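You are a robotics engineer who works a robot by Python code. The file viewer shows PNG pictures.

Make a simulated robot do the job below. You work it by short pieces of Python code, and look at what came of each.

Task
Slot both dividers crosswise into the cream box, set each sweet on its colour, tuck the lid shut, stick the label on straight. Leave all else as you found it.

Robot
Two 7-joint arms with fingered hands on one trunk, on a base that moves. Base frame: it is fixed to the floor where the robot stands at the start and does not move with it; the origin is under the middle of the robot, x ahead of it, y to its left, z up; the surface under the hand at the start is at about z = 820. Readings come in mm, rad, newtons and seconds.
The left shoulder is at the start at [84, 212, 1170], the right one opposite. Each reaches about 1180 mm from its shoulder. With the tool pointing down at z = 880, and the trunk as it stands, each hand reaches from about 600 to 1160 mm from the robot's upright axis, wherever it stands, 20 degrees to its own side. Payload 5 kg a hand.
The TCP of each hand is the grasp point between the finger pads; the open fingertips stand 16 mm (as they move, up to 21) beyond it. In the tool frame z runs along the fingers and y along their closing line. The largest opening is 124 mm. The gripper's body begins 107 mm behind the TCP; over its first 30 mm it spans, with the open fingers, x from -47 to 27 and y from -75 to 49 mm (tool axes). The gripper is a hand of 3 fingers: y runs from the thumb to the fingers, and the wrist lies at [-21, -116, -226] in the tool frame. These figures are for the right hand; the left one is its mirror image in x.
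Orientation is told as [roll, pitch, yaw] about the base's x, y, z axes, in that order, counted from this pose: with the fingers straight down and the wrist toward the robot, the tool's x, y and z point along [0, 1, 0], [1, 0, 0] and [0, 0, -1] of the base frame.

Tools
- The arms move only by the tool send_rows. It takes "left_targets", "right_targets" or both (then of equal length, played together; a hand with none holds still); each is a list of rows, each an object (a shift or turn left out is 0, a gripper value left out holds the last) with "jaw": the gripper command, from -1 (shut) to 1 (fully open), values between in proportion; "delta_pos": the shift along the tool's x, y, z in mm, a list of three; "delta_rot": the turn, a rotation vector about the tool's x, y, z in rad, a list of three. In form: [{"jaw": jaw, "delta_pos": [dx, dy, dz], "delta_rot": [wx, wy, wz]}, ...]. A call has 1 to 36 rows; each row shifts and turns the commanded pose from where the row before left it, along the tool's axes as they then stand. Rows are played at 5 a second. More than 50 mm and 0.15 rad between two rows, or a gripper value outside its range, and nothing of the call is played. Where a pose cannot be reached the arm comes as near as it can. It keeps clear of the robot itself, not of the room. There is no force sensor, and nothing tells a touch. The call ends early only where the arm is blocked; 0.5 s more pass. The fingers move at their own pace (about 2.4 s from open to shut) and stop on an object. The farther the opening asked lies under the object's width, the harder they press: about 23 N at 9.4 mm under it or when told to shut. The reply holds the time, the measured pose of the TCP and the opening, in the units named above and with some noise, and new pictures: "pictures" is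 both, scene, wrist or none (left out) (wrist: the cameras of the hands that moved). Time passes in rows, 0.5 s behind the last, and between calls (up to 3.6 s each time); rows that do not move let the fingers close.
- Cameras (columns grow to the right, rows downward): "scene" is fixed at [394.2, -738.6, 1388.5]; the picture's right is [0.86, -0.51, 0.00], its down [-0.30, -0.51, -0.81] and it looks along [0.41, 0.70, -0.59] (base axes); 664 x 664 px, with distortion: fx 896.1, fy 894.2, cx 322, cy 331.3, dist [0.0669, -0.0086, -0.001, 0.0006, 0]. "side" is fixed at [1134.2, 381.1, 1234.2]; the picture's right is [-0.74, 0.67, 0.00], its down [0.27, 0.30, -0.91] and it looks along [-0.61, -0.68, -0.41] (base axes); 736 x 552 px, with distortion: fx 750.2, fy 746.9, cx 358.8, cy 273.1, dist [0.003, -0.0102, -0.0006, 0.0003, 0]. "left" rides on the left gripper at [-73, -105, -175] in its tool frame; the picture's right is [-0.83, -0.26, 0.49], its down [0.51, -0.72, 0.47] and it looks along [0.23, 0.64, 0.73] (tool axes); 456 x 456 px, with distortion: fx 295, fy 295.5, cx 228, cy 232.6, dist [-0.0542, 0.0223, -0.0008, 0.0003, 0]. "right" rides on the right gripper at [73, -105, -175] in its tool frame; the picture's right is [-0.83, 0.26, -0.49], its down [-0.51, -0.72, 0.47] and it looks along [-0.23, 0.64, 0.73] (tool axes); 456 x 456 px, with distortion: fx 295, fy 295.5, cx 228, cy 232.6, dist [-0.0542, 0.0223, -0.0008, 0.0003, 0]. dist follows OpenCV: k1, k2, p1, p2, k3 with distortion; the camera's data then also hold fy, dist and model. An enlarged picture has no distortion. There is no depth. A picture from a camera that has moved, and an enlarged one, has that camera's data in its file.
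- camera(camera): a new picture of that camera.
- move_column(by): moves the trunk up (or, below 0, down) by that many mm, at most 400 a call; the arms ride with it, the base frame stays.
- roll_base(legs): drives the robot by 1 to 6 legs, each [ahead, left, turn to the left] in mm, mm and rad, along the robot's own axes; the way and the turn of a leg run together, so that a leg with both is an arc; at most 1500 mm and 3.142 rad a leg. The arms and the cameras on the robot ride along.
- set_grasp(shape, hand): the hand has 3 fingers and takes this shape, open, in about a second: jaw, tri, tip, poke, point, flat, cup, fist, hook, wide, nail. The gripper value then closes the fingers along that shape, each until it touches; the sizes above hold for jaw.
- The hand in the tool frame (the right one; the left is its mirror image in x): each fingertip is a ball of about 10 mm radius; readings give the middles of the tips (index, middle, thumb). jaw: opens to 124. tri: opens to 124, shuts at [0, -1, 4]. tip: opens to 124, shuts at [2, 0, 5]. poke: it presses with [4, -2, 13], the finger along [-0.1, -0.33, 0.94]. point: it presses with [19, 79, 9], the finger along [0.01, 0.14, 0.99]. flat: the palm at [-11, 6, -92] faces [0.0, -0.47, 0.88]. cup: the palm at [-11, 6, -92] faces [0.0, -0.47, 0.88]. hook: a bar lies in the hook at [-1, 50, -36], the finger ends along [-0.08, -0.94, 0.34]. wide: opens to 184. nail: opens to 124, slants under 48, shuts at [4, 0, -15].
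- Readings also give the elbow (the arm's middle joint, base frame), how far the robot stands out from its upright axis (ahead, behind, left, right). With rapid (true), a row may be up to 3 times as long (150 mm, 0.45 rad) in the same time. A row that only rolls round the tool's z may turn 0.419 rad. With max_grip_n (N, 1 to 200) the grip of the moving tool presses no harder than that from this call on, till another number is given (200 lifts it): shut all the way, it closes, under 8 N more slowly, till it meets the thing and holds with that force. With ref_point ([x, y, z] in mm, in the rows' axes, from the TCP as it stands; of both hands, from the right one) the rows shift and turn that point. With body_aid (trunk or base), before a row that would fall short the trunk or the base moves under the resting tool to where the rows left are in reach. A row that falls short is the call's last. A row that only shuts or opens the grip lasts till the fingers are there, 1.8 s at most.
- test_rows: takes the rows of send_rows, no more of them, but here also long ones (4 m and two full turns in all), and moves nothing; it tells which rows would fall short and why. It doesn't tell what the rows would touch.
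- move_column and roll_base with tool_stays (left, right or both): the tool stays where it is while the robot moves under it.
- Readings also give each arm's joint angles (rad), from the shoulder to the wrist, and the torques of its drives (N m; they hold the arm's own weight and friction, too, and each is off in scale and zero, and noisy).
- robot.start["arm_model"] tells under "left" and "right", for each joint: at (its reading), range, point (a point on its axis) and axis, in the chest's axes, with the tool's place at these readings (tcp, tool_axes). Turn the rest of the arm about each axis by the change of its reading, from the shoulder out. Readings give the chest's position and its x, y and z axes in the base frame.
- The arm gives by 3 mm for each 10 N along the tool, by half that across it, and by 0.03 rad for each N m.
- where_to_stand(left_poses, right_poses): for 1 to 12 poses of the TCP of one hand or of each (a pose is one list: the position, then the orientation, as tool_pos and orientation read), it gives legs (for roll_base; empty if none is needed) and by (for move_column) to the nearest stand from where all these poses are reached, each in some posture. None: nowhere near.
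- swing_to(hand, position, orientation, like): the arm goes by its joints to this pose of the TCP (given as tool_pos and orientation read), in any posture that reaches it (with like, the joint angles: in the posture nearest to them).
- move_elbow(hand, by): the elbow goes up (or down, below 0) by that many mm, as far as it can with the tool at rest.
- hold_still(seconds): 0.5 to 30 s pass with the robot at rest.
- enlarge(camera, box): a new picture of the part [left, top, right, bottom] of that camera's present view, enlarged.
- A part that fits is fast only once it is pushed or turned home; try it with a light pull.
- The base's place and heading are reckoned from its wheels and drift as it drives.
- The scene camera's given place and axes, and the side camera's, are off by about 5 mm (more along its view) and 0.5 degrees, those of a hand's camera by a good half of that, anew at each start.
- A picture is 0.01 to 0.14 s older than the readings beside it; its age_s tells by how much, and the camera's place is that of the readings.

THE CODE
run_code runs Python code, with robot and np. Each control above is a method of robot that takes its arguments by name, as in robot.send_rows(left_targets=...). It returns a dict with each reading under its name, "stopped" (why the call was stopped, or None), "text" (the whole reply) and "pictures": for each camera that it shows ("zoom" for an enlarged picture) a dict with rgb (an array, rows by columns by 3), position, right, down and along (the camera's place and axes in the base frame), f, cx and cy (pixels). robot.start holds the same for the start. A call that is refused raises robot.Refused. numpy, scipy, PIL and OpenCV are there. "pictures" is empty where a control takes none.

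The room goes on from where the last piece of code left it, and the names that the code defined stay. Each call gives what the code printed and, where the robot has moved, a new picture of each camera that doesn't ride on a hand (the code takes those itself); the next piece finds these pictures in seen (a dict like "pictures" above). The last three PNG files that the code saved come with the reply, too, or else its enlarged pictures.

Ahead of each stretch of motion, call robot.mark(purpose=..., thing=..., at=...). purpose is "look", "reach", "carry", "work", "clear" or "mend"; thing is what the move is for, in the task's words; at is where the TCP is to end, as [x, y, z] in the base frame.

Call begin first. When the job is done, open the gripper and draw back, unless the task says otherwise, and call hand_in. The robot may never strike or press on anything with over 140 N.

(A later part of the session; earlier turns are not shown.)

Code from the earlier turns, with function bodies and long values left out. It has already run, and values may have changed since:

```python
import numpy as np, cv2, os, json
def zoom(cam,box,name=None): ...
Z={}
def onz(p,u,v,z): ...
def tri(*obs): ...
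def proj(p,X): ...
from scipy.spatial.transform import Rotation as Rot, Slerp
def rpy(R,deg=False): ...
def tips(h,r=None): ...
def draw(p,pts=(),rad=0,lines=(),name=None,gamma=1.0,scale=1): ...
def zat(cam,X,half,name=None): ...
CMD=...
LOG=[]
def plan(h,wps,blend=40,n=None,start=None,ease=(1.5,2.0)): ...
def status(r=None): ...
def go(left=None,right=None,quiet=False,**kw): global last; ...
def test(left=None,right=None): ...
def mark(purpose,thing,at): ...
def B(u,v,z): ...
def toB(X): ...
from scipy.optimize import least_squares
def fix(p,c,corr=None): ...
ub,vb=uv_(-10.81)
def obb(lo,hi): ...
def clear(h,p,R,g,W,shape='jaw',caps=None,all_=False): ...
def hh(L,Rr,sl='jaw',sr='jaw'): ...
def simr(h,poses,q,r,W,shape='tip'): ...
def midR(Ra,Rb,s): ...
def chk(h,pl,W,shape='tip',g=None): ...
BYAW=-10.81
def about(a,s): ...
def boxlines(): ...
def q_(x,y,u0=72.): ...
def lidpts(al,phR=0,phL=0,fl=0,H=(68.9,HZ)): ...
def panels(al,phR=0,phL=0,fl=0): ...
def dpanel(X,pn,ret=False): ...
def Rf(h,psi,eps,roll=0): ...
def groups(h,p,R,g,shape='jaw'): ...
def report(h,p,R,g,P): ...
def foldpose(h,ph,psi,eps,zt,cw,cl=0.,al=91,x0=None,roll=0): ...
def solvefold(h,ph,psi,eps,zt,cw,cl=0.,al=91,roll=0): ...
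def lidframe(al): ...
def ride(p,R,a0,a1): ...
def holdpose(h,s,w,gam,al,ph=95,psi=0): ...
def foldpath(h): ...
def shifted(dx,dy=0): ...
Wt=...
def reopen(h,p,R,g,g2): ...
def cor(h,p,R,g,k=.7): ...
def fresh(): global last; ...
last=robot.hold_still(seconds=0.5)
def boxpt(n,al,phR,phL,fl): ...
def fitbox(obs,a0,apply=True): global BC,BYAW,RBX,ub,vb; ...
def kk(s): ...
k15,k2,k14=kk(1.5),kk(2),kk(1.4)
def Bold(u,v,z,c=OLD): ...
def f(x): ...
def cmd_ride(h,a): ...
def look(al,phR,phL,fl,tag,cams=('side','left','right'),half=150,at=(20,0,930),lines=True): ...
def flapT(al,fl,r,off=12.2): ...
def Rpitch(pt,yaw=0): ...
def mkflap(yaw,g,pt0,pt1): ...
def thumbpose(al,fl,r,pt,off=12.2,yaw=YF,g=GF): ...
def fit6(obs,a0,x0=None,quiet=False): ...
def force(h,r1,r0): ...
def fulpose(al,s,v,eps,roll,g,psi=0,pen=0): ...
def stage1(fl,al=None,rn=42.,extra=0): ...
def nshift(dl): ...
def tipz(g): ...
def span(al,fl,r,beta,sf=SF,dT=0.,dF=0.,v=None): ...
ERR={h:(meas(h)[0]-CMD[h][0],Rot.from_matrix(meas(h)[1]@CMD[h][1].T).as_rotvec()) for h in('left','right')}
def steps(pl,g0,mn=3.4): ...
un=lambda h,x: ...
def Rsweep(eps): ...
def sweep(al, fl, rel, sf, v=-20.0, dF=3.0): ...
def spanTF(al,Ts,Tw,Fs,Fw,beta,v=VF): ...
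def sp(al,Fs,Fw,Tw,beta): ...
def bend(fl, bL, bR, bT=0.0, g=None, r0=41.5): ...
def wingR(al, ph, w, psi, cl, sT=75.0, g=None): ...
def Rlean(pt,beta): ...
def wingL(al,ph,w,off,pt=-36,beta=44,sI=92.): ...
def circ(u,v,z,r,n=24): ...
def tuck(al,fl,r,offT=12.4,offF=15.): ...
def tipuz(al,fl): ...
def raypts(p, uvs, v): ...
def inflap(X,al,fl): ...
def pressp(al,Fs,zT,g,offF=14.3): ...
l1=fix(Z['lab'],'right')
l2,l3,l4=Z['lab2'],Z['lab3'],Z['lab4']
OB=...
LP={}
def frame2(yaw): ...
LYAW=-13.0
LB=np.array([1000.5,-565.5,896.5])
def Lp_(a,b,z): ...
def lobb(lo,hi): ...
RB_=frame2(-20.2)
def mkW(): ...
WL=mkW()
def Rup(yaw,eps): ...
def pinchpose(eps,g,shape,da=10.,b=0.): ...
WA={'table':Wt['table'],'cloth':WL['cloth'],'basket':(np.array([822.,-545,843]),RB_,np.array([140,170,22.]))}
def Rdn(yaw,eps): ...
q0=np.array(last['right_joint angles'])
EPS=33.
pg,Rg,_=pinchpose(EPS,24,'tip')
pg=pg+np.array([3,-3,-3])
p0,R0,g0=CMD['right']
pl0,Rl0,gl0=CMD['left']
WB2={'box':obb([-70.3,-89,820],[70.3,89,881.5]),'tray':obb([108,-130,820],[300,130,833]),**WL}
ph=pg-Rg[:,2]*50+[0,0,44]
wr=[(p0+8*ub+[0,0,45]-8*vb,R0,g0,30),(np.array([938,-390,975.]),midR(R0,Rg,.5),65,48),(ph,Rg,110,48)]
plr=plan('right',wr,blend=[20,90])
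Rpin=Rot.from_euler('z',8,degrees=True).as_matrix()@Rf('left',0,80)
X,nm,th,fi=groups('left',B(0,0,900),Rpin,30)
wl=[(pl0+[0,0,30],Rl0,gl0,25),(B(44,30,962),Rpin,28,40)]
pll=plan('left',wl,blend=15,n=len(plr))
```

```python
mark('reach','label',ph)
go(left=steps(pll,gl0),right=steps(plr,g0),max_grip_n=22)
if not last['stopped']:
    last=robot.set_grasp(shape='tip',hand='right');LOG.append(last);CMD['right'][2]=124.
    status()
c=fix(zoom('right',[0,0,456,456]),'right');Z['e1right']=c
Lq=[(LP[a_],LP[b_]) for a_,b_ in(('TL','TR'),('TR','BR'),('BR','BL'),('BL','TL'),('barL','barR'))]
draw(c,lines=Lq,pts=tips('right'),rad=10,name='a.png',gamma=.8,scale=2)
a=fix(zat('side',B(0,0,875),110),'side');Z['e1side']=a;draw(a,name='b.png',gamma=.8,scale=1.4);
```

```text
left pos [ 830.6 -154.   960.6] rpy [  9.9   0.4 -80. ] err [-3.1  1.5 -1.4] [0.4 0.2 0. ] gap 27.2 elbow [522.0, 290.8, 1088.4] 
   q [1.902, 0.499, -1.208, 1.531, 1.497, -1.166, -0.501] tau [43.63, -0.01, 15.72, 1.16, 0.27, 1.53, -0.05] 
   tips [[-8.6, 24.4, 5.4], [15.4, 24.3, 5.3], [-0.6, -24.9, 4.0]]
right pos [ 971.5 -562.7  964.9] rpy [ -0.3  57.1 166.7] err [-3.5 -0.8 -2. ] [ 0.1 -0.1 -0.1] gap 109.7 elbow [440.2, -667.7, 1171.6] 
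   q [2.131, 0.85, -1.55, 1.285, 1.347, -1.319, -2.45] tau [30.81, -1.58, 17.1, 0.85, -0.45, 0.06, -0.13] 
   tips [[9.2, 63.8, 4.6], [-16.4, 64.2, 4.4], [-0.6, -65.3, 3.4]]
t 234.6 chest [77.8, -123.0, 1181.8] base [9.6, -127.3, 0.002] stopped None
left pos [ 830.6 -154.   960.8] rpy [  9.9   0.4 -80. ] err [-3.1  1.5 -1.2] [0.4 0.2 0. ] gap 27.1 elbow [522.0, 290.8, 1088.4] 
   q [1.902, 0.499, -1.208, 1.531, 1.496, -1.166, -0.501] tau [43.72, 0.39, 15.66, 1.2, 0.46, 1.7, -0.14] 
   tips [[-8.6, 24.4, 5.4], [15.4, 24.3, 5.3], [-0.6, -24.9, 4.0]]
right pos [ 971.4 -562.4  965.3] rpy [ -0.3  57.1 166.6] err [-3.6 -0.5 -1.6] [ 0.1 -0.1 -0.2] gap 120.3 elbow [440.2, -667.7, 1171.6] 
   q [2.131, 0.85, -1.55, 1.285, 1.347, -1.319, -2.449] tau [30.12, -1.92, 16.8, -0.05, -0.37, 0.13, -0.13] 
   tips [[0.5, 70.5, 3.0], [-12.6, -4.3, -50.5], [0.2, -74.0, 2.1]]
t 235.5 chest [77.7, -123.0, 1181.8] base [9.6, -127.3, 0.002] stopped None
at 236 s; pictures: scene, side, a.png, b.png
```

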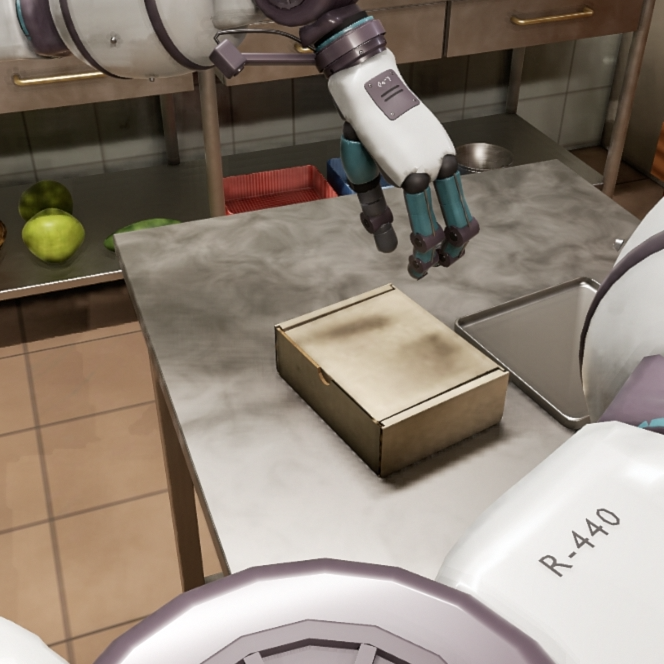

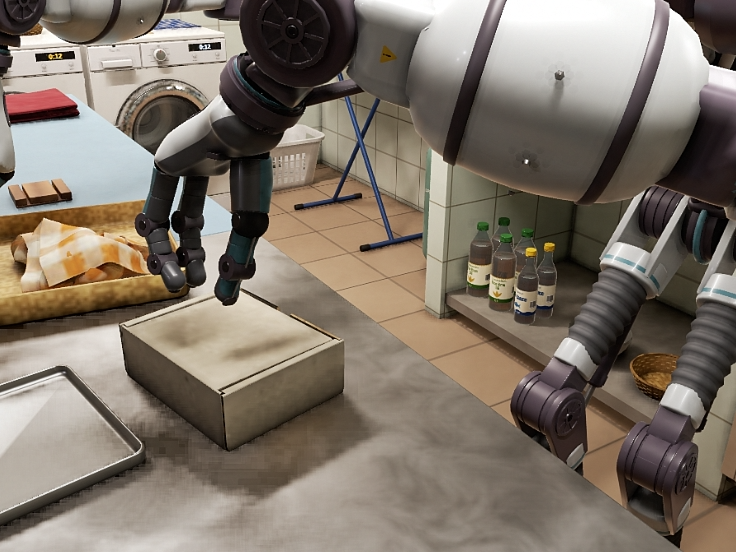

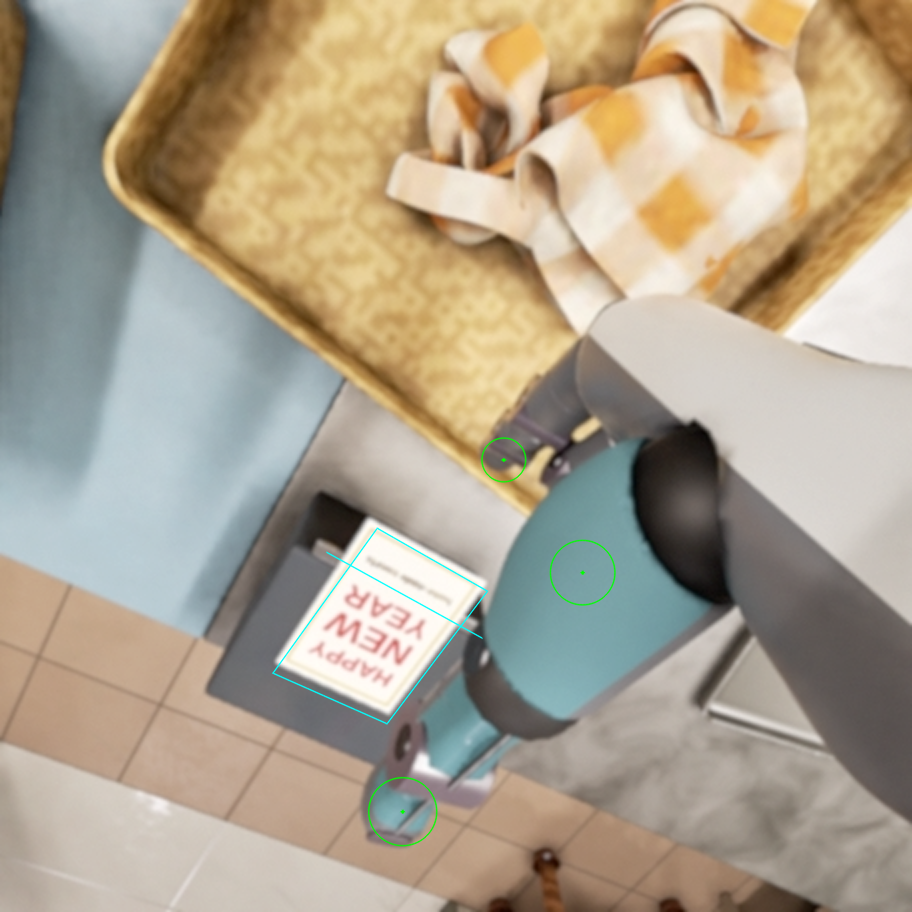

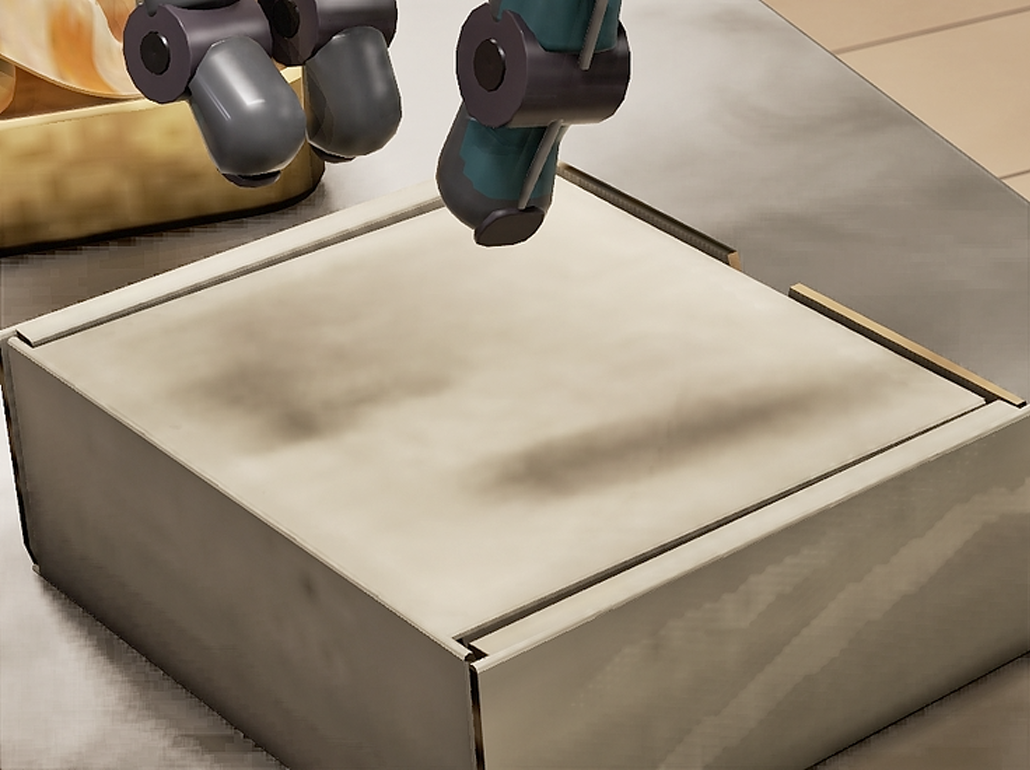

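```python
Z['lab5']=fix(zoom('right',[95,235,255,395]),'right');draw(Z['lab5'],name='a.png',gamma=1,scale=2)
c=fix(zoom('left',[0,0,456,456]),'left');Z['e1left']=c;draw(c,name='b.png',gamma=.9,scale=2);print(proj(c,Lp_(50,0,0)),c['position'])
b=fix(zat('scene',B(0,0,865),135),'scene');Z['e1scene']=b;draw(b,name='c.png',gamma=.8,scale=1.4);
```

```text
[[139.1 148.2]] [ 707.1  -67.3 1123.8]
at 236 s; pictures: a.png, b.png, c.png
```

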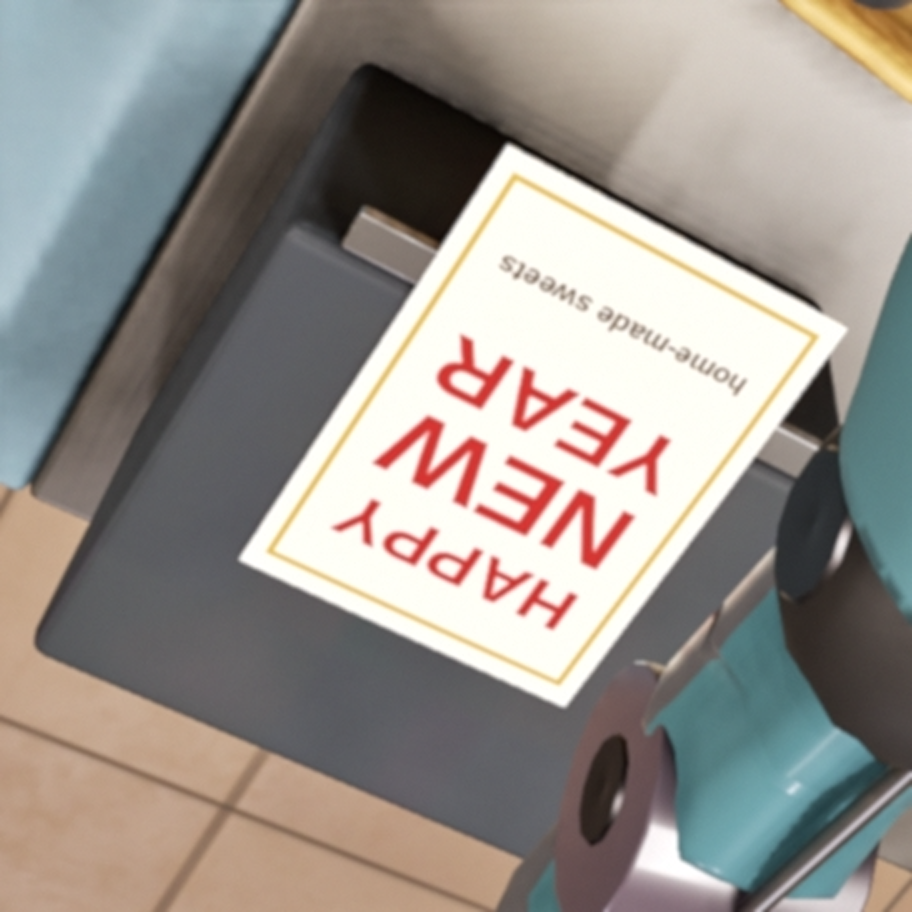

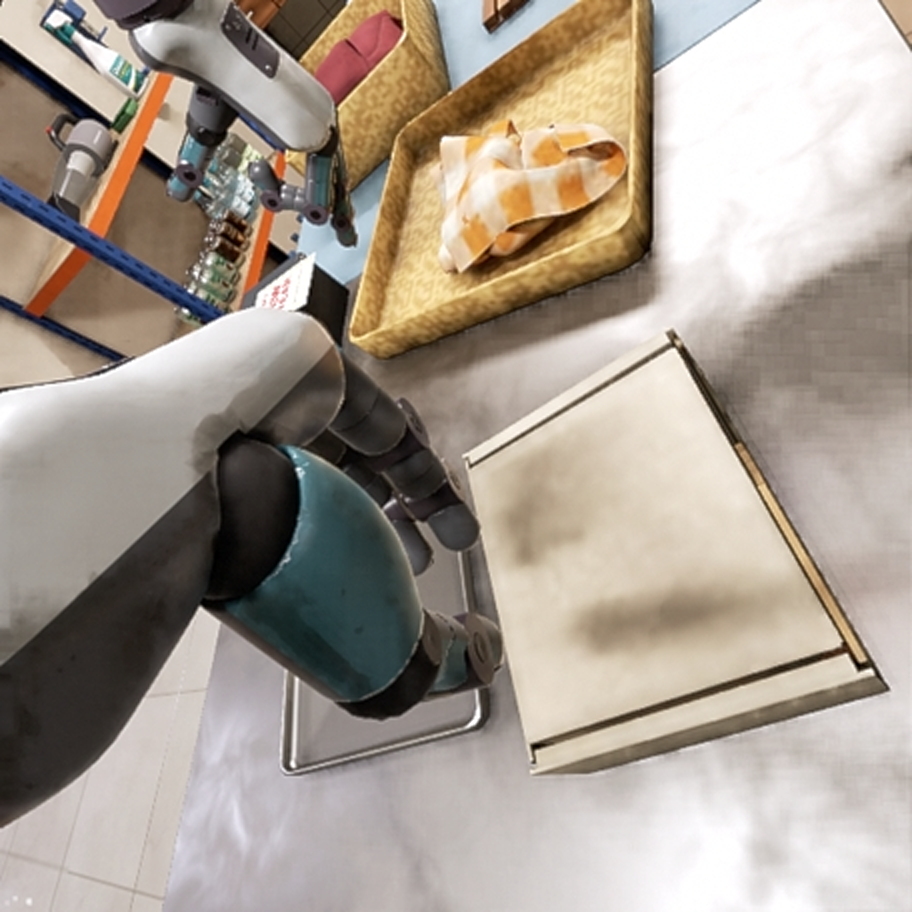

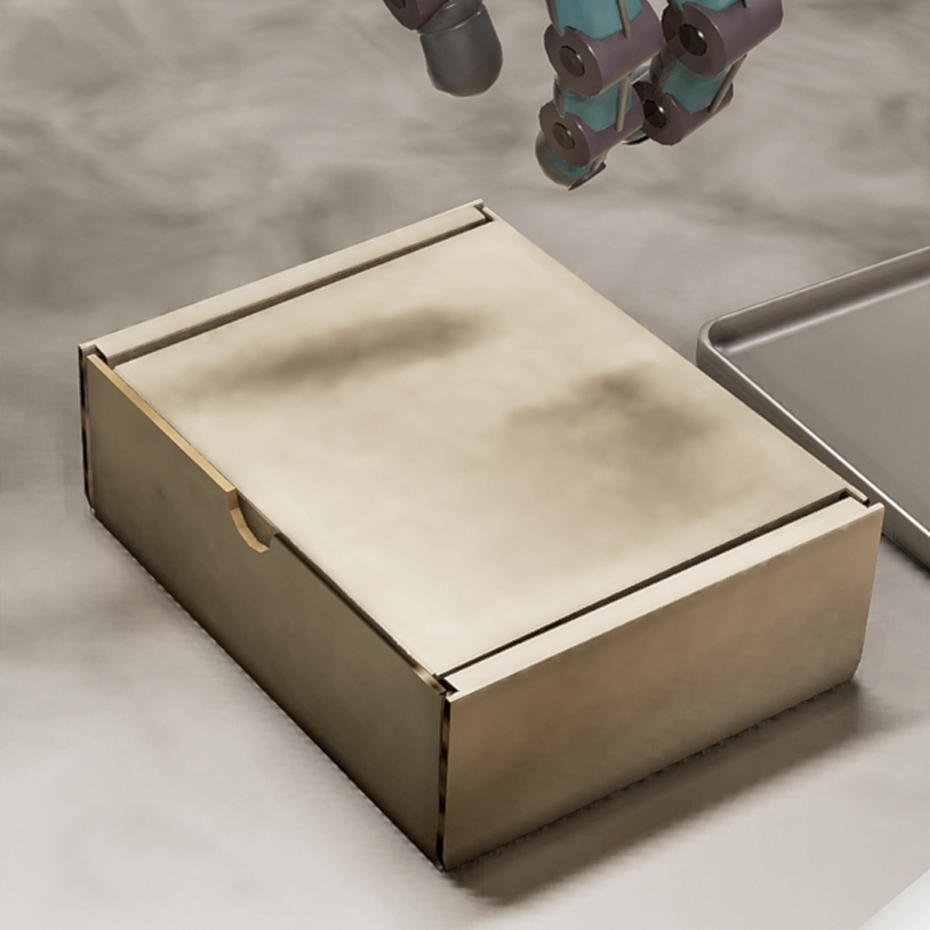

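```python
Z['lab6']=fix(zoom('left',[75,60,205,190]),'left');draw(Z['lab6'],pts=tips('right'),rad=10,lines=Lq,name='a.png',gamma=.8,scale=2)
l5=Z['lab5']
OB5={'TL':(567,708),'TR':(240,559),'BL':(848,325),'BR':(507,143),'barR':(364,207)}
def labpt(x,n):
    R=frame2(x[3]);sa={'T':1,'B':0}[n[0]];sb={'L':1,'R':-1}[n[1]]
    return x[:3]+R@np.array([sa*x[4],sb*x[5]/2,0])
views={'l1':(l1,6),'l2':(l2,4),'l3':(l3,4),'l4':(l4,4),'l5':(l5,1.5)}
def f(x,extra=()):
    out=[]
    for k,(nm_,(p,sg)) in enumerate(views.items()):
        off=x[6+2*k:8+2*k]
        for n in('TL','TR','BL','BR'):
            o=[(u,v) for pp,u,v in OB[n] if pp is p] if p is not l5 else [OB5[n]]
            if not o: continue
            X=labpt(x,n);out+=list(((proj(p,X)[0]-k2(*o[0]))*np.dot(X-p['position'],p['along'])/p['f']-off)/.3)
        out+=list(off/sg)
    return np.array(out)
s=least_squares(f,np.r_[LB,LYAW,100,70,np.zeros(10)]);print(s.x.round(1),np.sqrt(np.diag(np.linalg.inv(s.jac.T@s.jac)))[:6].round(1),np.abs(s.fun).max())
for z in(820,): print('disp foot R',onz(l5,*k2(368,64),z))
for z in(886,890,894): print(z,[onz(l5,*k2(*OB5[n]),z)[:2].round(1).tolist() for n in OB5],'front top corner',onz(l5,*k2(298,224),z-1)[:2].round(1),np.linalg.norm(onz(l5,*k2(*OB5['BL']),z)-onz(l5,*k2(*OB5['BR']),z)).round(1),np.linalg.norm(onz(l5,*k2(*OB5['TR']),z)-onz(l5,*k2(*OB5['BR']),z)).round(1))
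```

```text
[ 998.9 -566.8  893.7  -12.4  101.4   70.1   -4.3    3.6    1.7    2.
    1.9    2.     1.7    5.1    0.2    1.4] [1.7 1.3 1.6 0.1 0.5 0.3] 3.3655133570618707
disp foot R [1018.7 -631.7  820. ]
886 [[1111.1, -552.3], [1095.5, -623.4], [1009.0, -531.5], [994.1, -602.0], [1014.3, -622.0]] front top corner [1022. -632.] 72.1 103.7
890 [[1107.3, -553.3], [1092.0, -623.3], [1006.8, -532.8], [992.1, -602.3], [1012.0, -621.9]] front top corner [1019.6 -631.8] 71.0 102.1
894 [[1103.6, -554.3], [1088.5, -623.2], [1004.5, -534.1], [990.1, -602.5], [1009.8, -621.8]] front top corner [1017.2 -631.6] 69.9 100.5
at 236 s; pictures: a.png
```

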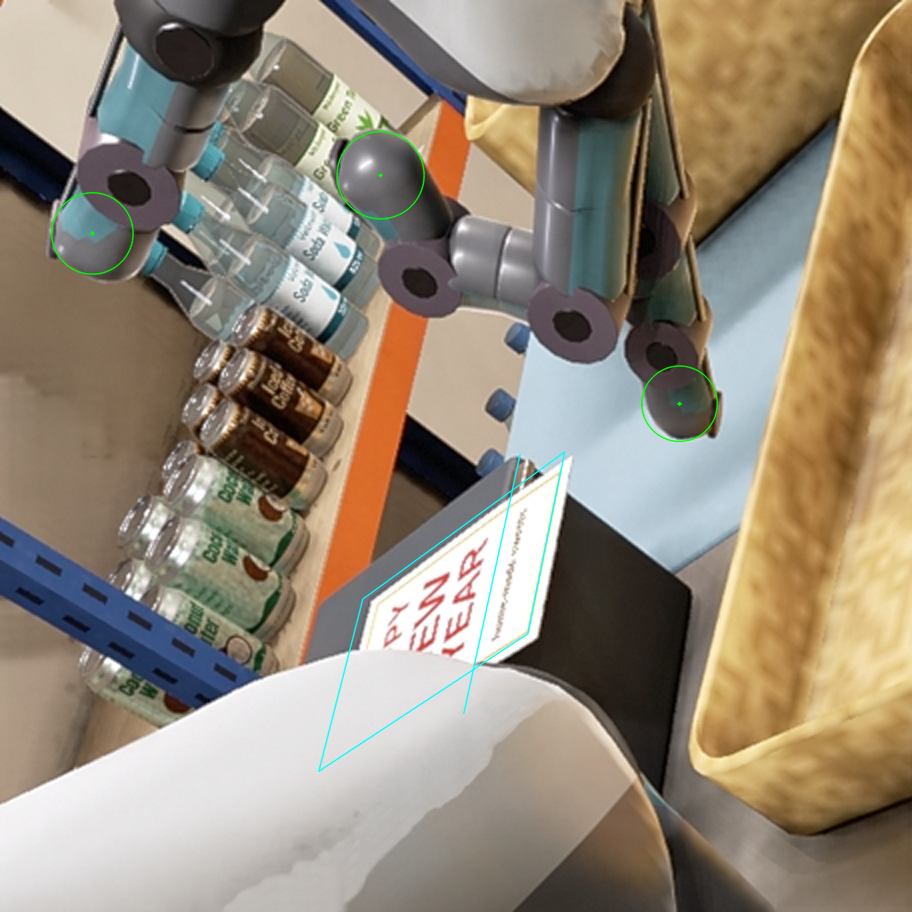

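```python
l6=Z['lab6']
for n,u in(('BR',(573,457)),('BL',(539,638)),('TR',(370,599))):
    OB[n].append((l6,*u));print(n,tri((l6,*k2(*u)),(l5,*k2(*OB5[n]))))
views['l6']=(l6,1.)
s=least_squares(f,np.r_[LB,LYAW,100,70,np.zeros(12)]);print(s.x.round(1),np.abs(s.fun).max())
LB=s.x[:3].copy();LYAW=s.x[3];RL=frame2(LYAW);LH,LWD=s.x[4:6]
# rim from the right camera
c=Z['e1right']
for z in(857,862): print(z,[np.round(RL.T@(onz(c,*k2(*u),z)-LB),1).tolist() for u in[(250,296),(345,376),(440,452),(528,515)]],[np.round(RL.T@(onz(l6,*k2(*u),z)-LB),1).tolist() for u in[(700,690),(755,460),(820,190)]])
print('bar',RL.T@(onz(l5,*k2(364,207),LB[2]-1)-LB),'disp top front',RL.T@(onz(l5,*k2(345,243),LB[2]-1)-LB))
```

```text
BR (array([ 992.5, -602. ,  892.3]), [1.5, 1.5])
BL (array([1007. , -532.9,  891.9]), [1.2, 1.2])
TR (array([1090. , -622.9,  894.4]), [1.5, 1.5])
[ 999.7 -566.4  893.7  -12.4  101.5   70.2   -4.6    2.9    0.8    2.1
    1.1    1.7    0.8    4.9    0.4    2.2    0.4   -0.2] 4.075194427866843
857 [[-57.0, -139.2, -36.7], [-47.3, -81.8, -36.7], [-38.4, -18.6, -36.7], [-33.0, 44.1, -36.7]] [[-27.8, 43.1, -36.7], [-37.0, -40.5, -36.7], [-49.6, -151.7, -36.7]]
862 [[-58.1, -138.2, -31.7], [-48.6, -81.8, -31.7], [-39.8, -19.7, -31.7], [-34.5, 42.0, -31.7]] [[-34.6, 50.2, -31.7], [-43.7, -31.8, -31.7], [-56.0, -141.0, -31.7]]
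bar [ 22.5 -51.9  -1. ] disp top front [ 30.4 -51.3  -1. ]
at 236 s; pictures: none, as the robot has not moved
```

```python
LB[2]=893.0
WL={'disp':lobb([30.5,-59,-73],[142,59,-1]),'bar':lobb([22.5,-52,-4],[32,52,-.5]),'label':lobb([0,-35,-.3],[101,35,.3]),
    'rim':(Lp_(-43,0,-53),frame2(LYAW-7.5),np.array([7,200,20.])),'cloth':WL['cloth'],'cloth2':WL['cloth2'],'table':Wt['table']}
ERR['right']=(np.array([-3.5,-.5,-1.5]),np.zeros(3))
pg,Rg,_=pinchpose(EPS,24,'tip',da=9.5)
aL=RL[:,0]
w=[(pg-30*aL+[0,0,22]-ERR['right'][0],Rg,34,12),(pg-16*aL+[0,0,4]-ERR['right'][0],Rg,24,10),(pg-ERR['right'][0],Rg,24,8)]
pl=plan('right',w,blend=[10,8],ease=(1,1.5));print(len(pl))
gl=[124,124]+[x[2] for x in pl]
for i,x in enumerate(pl):
    p,R,g=un('right',x);g2=max(g,124-10*(i+1))
    print(np.round(RL.T@(p-LB)),round(g),round(g2),clear('right',p,R,g2,WL,'tip',all_=True)[:3])
chk('right',pl,WA,'tip');test(right=pl)
```

```text
14
[-28.  -2.  70.] 119 119 [(29.8, 'cloth2', 'itip'), (33.6, 'rim', 'itip'), (39.8, 'cloth', 'iprox')]
[-26.  -2.  64.] 108 108 [(31.4, 'cloth2', 'itip'), (31.5, 'rim', 'itip'), (37.8, 'cloth', 'iprox')]
[-25.  -2.  58.] 97 97 [(29.8, 'rim', 'itip'), (33.4, 'cloth2', 'itip'), (36.4, 'cloth', 'iprox')]
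[-24.  -1.  52.] 86 86 [(28.4, 'rim', 'itip'), (34.7, 'cloth2', 'itip'), (35.5, 'cloth', 'iprox')]
[-23.  -1.  47.] 76 76 [(27.2, 'rim', 'itip'), (34.4, 'cloth2', 'idip'), (34.8, 'label', 'itip')]
[-21.  -1.  41.] 65 65 [(25.9, 'rim', 'itip'), (30.5, 'label', 'itip'), (31.4, 'cloth', 'mprox')]
[-20.  -1.  35.] 54 54 [(24.7, 'rim', 'itip'), (26.2, 'label', 'itip'), (27.2, 'cloth', 'mprox')]
[-19.  -0.  29.] 43 44 [(21.9, 'label', 'itip'), (23.1, 'cloth', 'mprox'), (23.5, 'rim', 'itip')]
[-16.  -0.  24.] 33 34 [(16.8, 'label', 'itip'), (19.4, 'cloth', 'mprox'), (23.0, 'rim', 'itip')]
[-11.   0.  15.] 29 29 [(11.3, 'label', 'itip'), (16.3, 'cloth', 'mprox'), (18.1, 'rim', 'itip')]
[-4. -0.  8.] 25 25 [(7.3, 'label', 'itip'), (14.0, 'rim', 'idip'), (16.1, 'cloth', 'palm2')]
[3. 0. 5.] 24 24 [(6.1, 'label', 'itip'), (11.5, 'bar', 'ttip'), (13.4, 'rim', 'imid')]
[10. -0.  3.] 24 24 [(6.5, 'label', 'itip'), (9.1, 'bar', 'ttip'), (10.6, 'disp', 'ttip')]
[12.  0.  2.] 24 24 [(6.7, 'label', 'itip'), (8.5, 'bar', 'ttip'), (9.3, 'disp', 'ttip')]
hand [29, 27, 26, 25, 24, 22, 21, 20, 20, 15, 11, 10, 8, 8] (7.8, 'basket', 'mprox') arm (151, 'cloth', 13) ik err 0.0 margin 0.46 elbow [ 469. -634. 1144.]
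14 rows: every row is in reach
right fingertips at the last pose, as now bent (base frame): [[978.0, -561.0, 836.0], [976.0, -547.0, 928.0], [1053.0, -577.0, 957.0]]
at 236 s; pictures: scene, side
```

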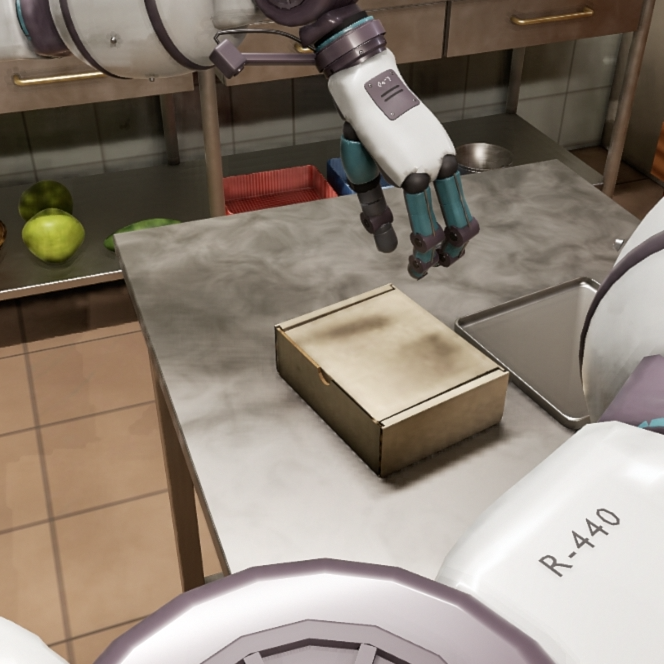

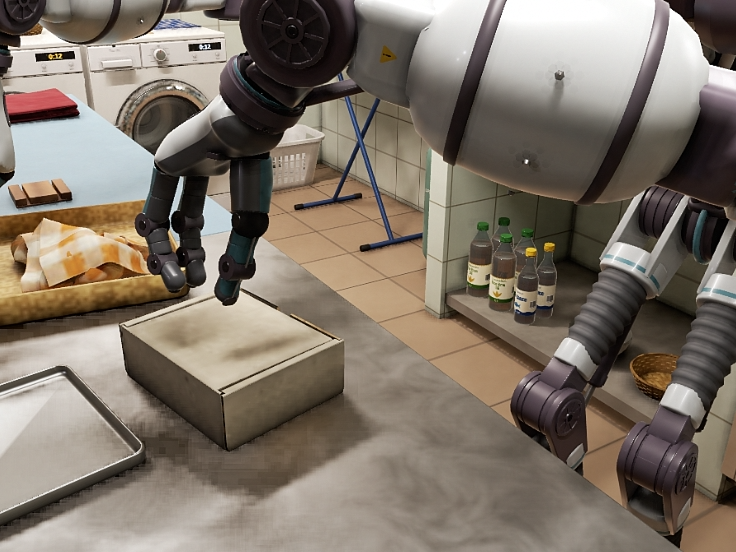

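```python
mark('reach','label',pg)
go(right=steps(pl,124.),max_grip_n=22)
def lablines(x):
    C=[labpt(x,n) for n in('TL','TR','BR','BL')];return [(C[i],C[(i+1)%4]) for i in range(4)]
LX=np.r_[LB,LYAW,LH,LWD]
p=fix(zoom('left',[105,95,205,195]),'left');Z['e2left']=p;draw(p,pts=tips('right'),rad=10,name='a.png',gamma=.8,scale=2)
p=fix(zoom('right',[110,190,330,410]),'right');Z['e2right']=p;draw(p,pts=tips('right'),rad=10,lines=lablines(LX),name='b.png',gamma=.9,scale=2)
print([np.round(RL.T@(t-LB),1) for t in tips('right')])
```

```text
left pos [ 830.5 -154.   961. ] rpy [  9.9   0.4 -80. ] err [-3.2  1.5 -1. ] [0.4 0.2 0. ] gap 27.0 elbow [521.3, 290.3, 1091.0] 
   q [1.92, 0.503, -1.223, 1.532, 1.508, -1.157, -0.497] tau [43.1, 0.7, 15.82, 0.93, 0.47, 1.53, 0.06] 
   tips [[-8.6, 24.4, 5.4], [15.4, 24.3, 5.3], [-0.6, -24.9, 4.0]]
right pos [1013.2 -567.6  896.8] rpy [ -0.4  57.1 167. ] err [-1.9  0.9  0.1] [ 0.2 -0.2 -0.2] gap 22.6 elbow [469.6, -636.6, 1143.5] 
   q [2.056, 0.756, -1.562, 1.096, 1.349, -1.216, -2.536] tau [32.3, -0.35, 15.02, 0.6, -0.13, 0.0, -0.04] 
   tips [[1.9, 21.9, 5.9], [-13.2, -4.4, -56.7], [0.7, -22.5, 3.9]]
t 238.9 chest [76.7, -122.5, 1180.0] base [9.5, -127.3, 0.002] stopped None
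[array([  6.5,  -0.1, -17.8]), array([-31.7,  14.9,  38.3]), array([28.9,  0.9, 20.6])]
at 239 s; pictures: scene, side, a.png, b.png
```

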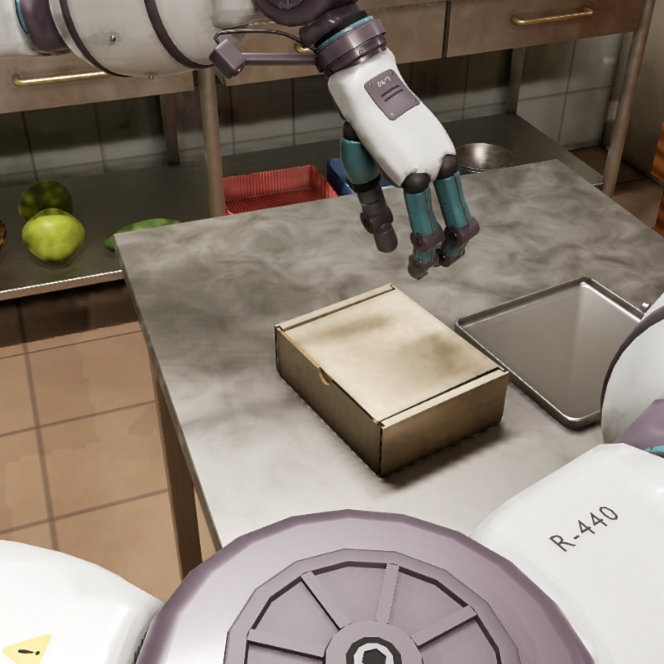

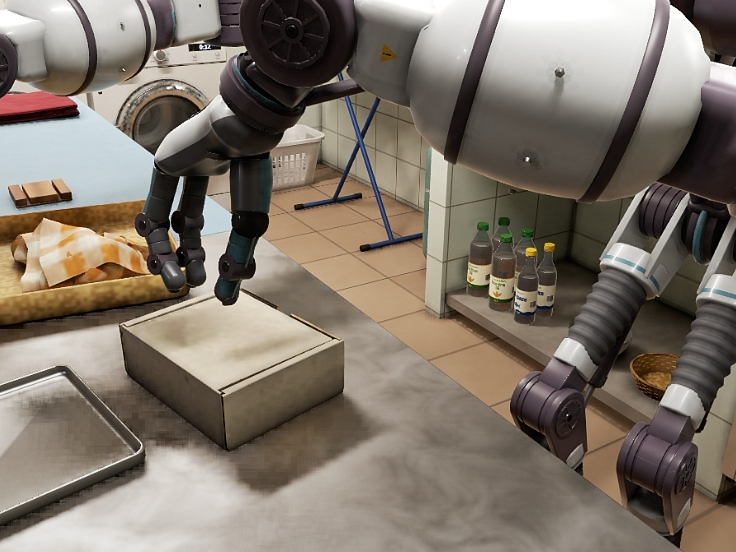

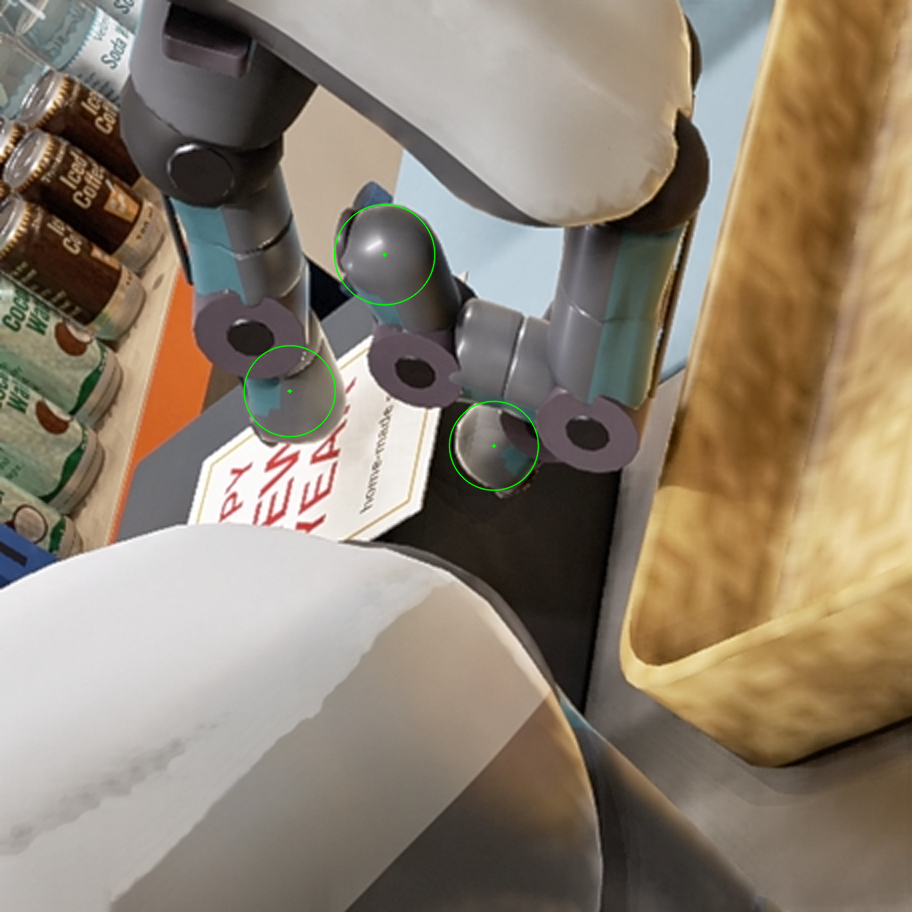

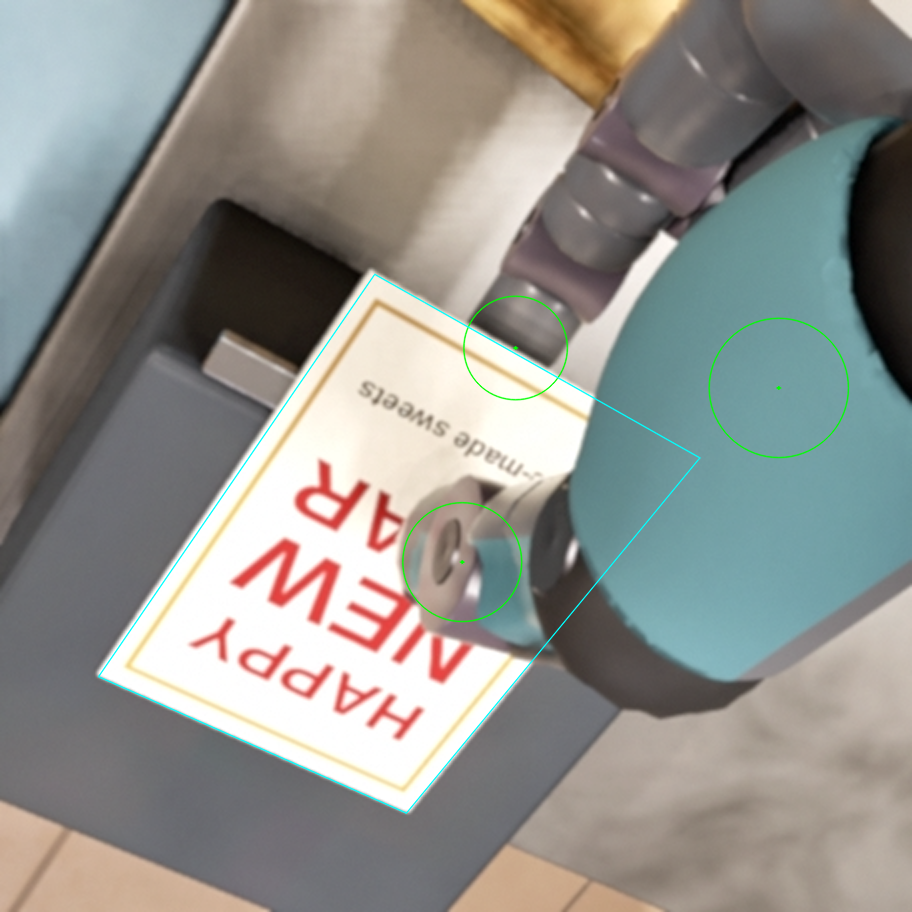

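```python
p,R,g=CMD['right']
mark('reach','label (pinch its free edge)',p)
r0=last
go(right=[(p,R,0.),(p,R,0.)],max_grip_n=14)
print(force('right',last,r0))
p=fix(zoom('left',[105,95,205,195]),'left');Z['e3left']=p;draw(p,pts=tips('right'),rad=10,name='a.png',gamma=.8,scale=2)
p=fix(zoom('right',[110,190,330,410]),'right');Z['e3right']=p;draw(p,pts=tips('right'),rad=10,lines=lablines(LX),name='b.png',gamma=.9,scale=2)
print([np.round(RL.T@(t-LB),1) for t in tips('right')])
```

```text
left pos [ 830.2 -153.6  961.1] rpy [  9.9   0.3 -80. ] err [-3.5  1.9 -0.9] [0.3 0.2 0. ] gap 27.0 elbow [521.3, 290.3, 1091.0] 
   q [1.918, 0.503, -1.223, 1.532, 1.508, -1.157, -0.497] tau [43.43, -0.12, 16.25, 1.51, 0.32, 1.66, -0.01] 
   tips [[-8.6, 24.4, 5.4], [15.4, 24.3, 5.3], [-0.6, -24.9, 4.0]]
right pos [1013.8 -566.9  899.2] rpy [ -0.6  57.5 167. ] err [-1.3  1.6  2.5] [ 0.2 -0.5 -0.1] gap 0.0 elbow [467.1, -637.5, 1145.1] 
   q [2.058, 0.757, -1.56, 1.1, 1.346, -1.215, -2.532] tau [28.49, 2.3, 12.69, 0.27, 0.07, -0.86, 0.04] 
   tips [[4.8, 7.4, 5.3], [-13.2, -5.1, -65.6], [-0.5, -8.6, 3.0]]
t 240.8 chest [76.4, -122.1, 1180.0] base [9.6, -127.3, 0.002] stopped None
(array([-3.8,  2.6, -2.3, -0.3,  0.2, -0.9,  0.1]), array([-3. , -0.8, -1.5]), array([-4. , -1.6, -2.9]))
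[array([14.4, -2.2, -2.9]), array([-38.7,  15.6,  45.8]), array([21. ,  3. , 11.8])]
at 241 s; pictures: scene, side, a.png, b.png
```

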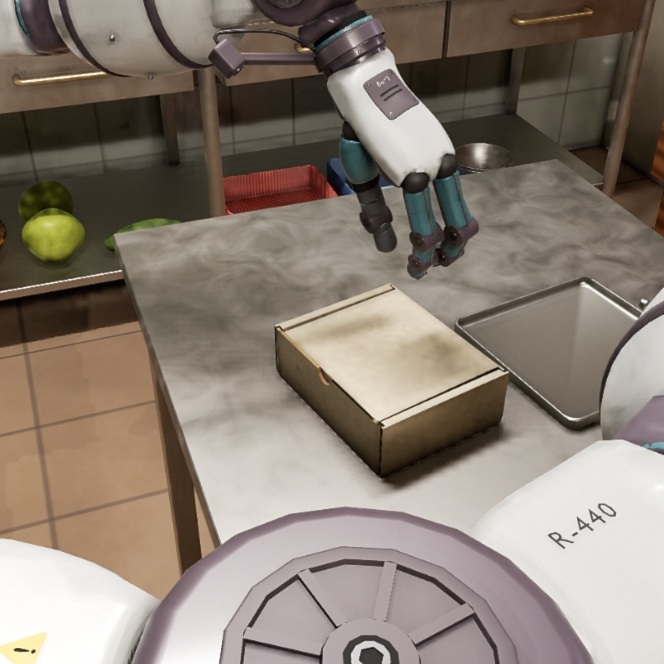

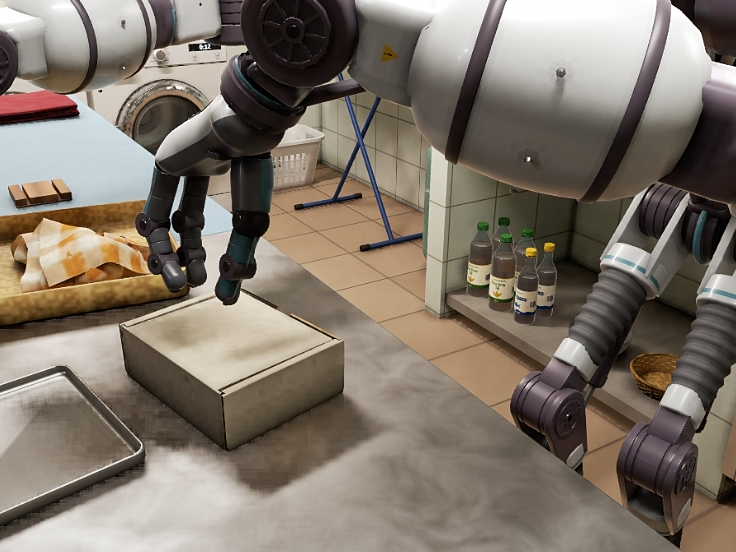

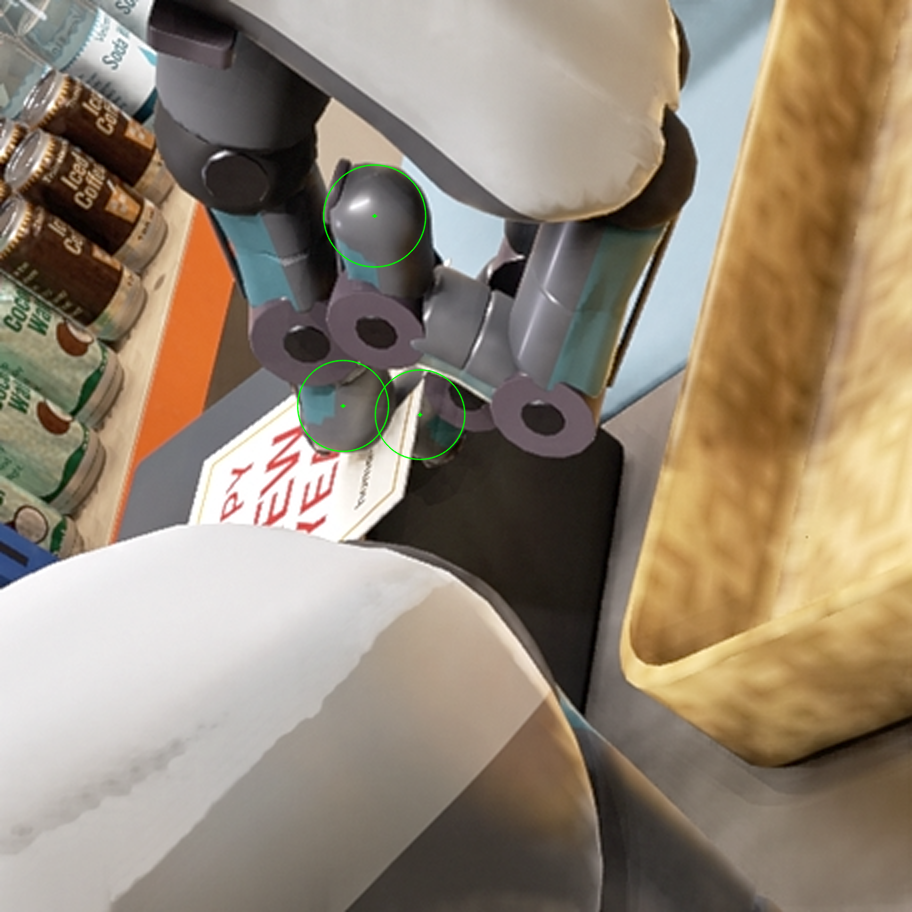

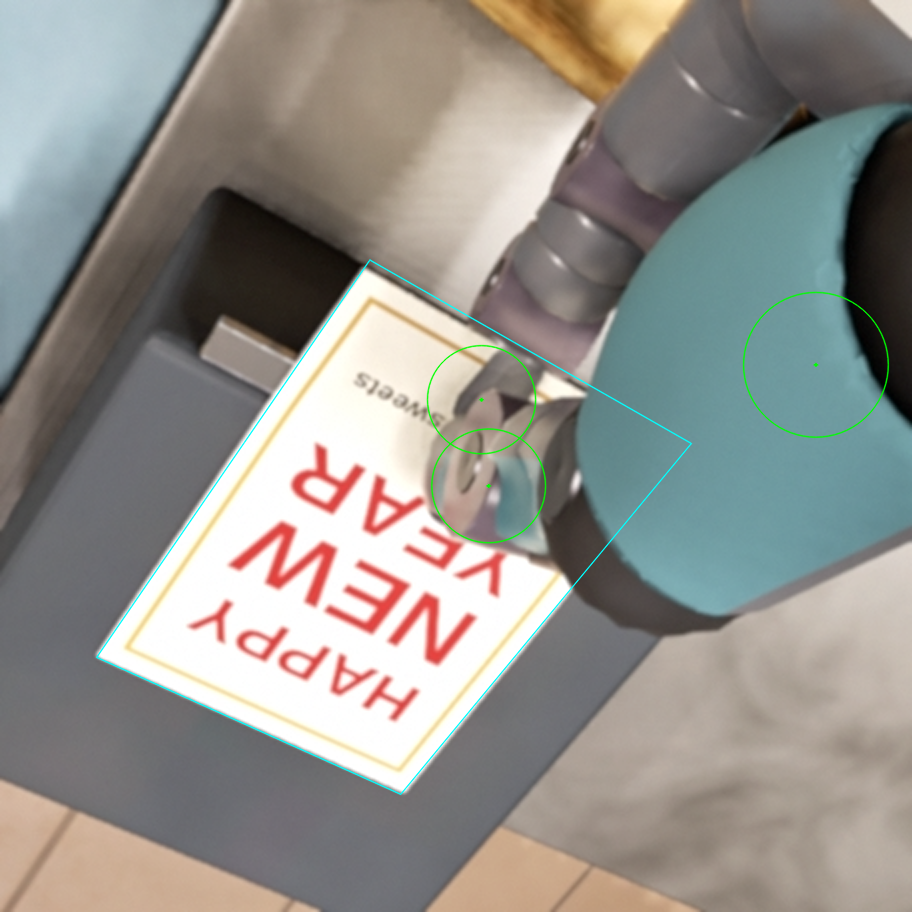

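```python
p,R,g=CMD['right'];ppk=p.copy()
poses=[(p+aL*d*.33+[0,0,d],R,0.) for d in(5,12,20,28)]
mark('work','label (peel it off the dispenser)',poses[-1][0])
r0=last
go(right=poses,max_grip_n=12)
print(force('right',last,r0))
p=fix(zoom('left',[95,85,195,185]),'left');Z['e4left']=p;draw(p,pts=tips('right'),rad=10,name='a.png',gamma=.8,scale=2)
p=fix(zoom('right',[110,190,330,410]),'right');Z['e4right']=p;draw(p,pts=tips('right'),rad=10,lines=lablines(LX),name='b.png',gamma=.9,scale=2)
print([np.round(RL.T@(t-LB),1) for t in tips('right')])
```

```text
left pos [ 830.7 -153.9  960.7] rpy [  9.9   0.4 -80. ] err [-3.   1.6 -1.3] [0.4 0.2 0. ] gap 27.0 elbow [521.3, 290.3, 1091.0] 
   q [1.918, 0.503, -1.223, 1.532, 1.508, -1.157, -0.497] tau [42.71, 0.72, 16.19, 0.76, 0.44, 1.67, -0.07] 
   tips [[-8.6, 24.4, 5.4], [15.4, 24.3, 5.3], [-0.6, -24.9, 4.0]]
right pos [1022.7 -569.7  923. ] rpy [ -0.4  57.1 167.1] err [-1.5  0.8 -1.7] [ 0.2 -0.2 -0.2] gap 0.9 elbow [475.8, -629.0, 1157.3] 
   q [2.094, 0.738, -1.571, 1.058, 1.375, -1.239, -2.564] tau [32.87, 0.1, 14.98, 0.17, -0.36, 0.17, -0.03] 
   tips [[3.9, 7.5, 4.4], [-12.9, -2.9, -71.3], [0.7, -6.8, 2.8]]
t 242.2 chest [77.0, -122.4, 1180.0] base [9.6, -127.3, 0.002] stopped None
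(array([ 4.4, -2.2,  2.3, -0.1, -0.4,  1. , -0.1]), array([3.9, 0.1, 2.1]), array([4.8, 0.9, 3.4]))
[array([22.8, -2.2, 21.3]), array([-35.1,  14.6,  71.2]), array([29.2,  1. , 34.2])]
at 242 s; pictures: scene, side, a.png, b.png
```

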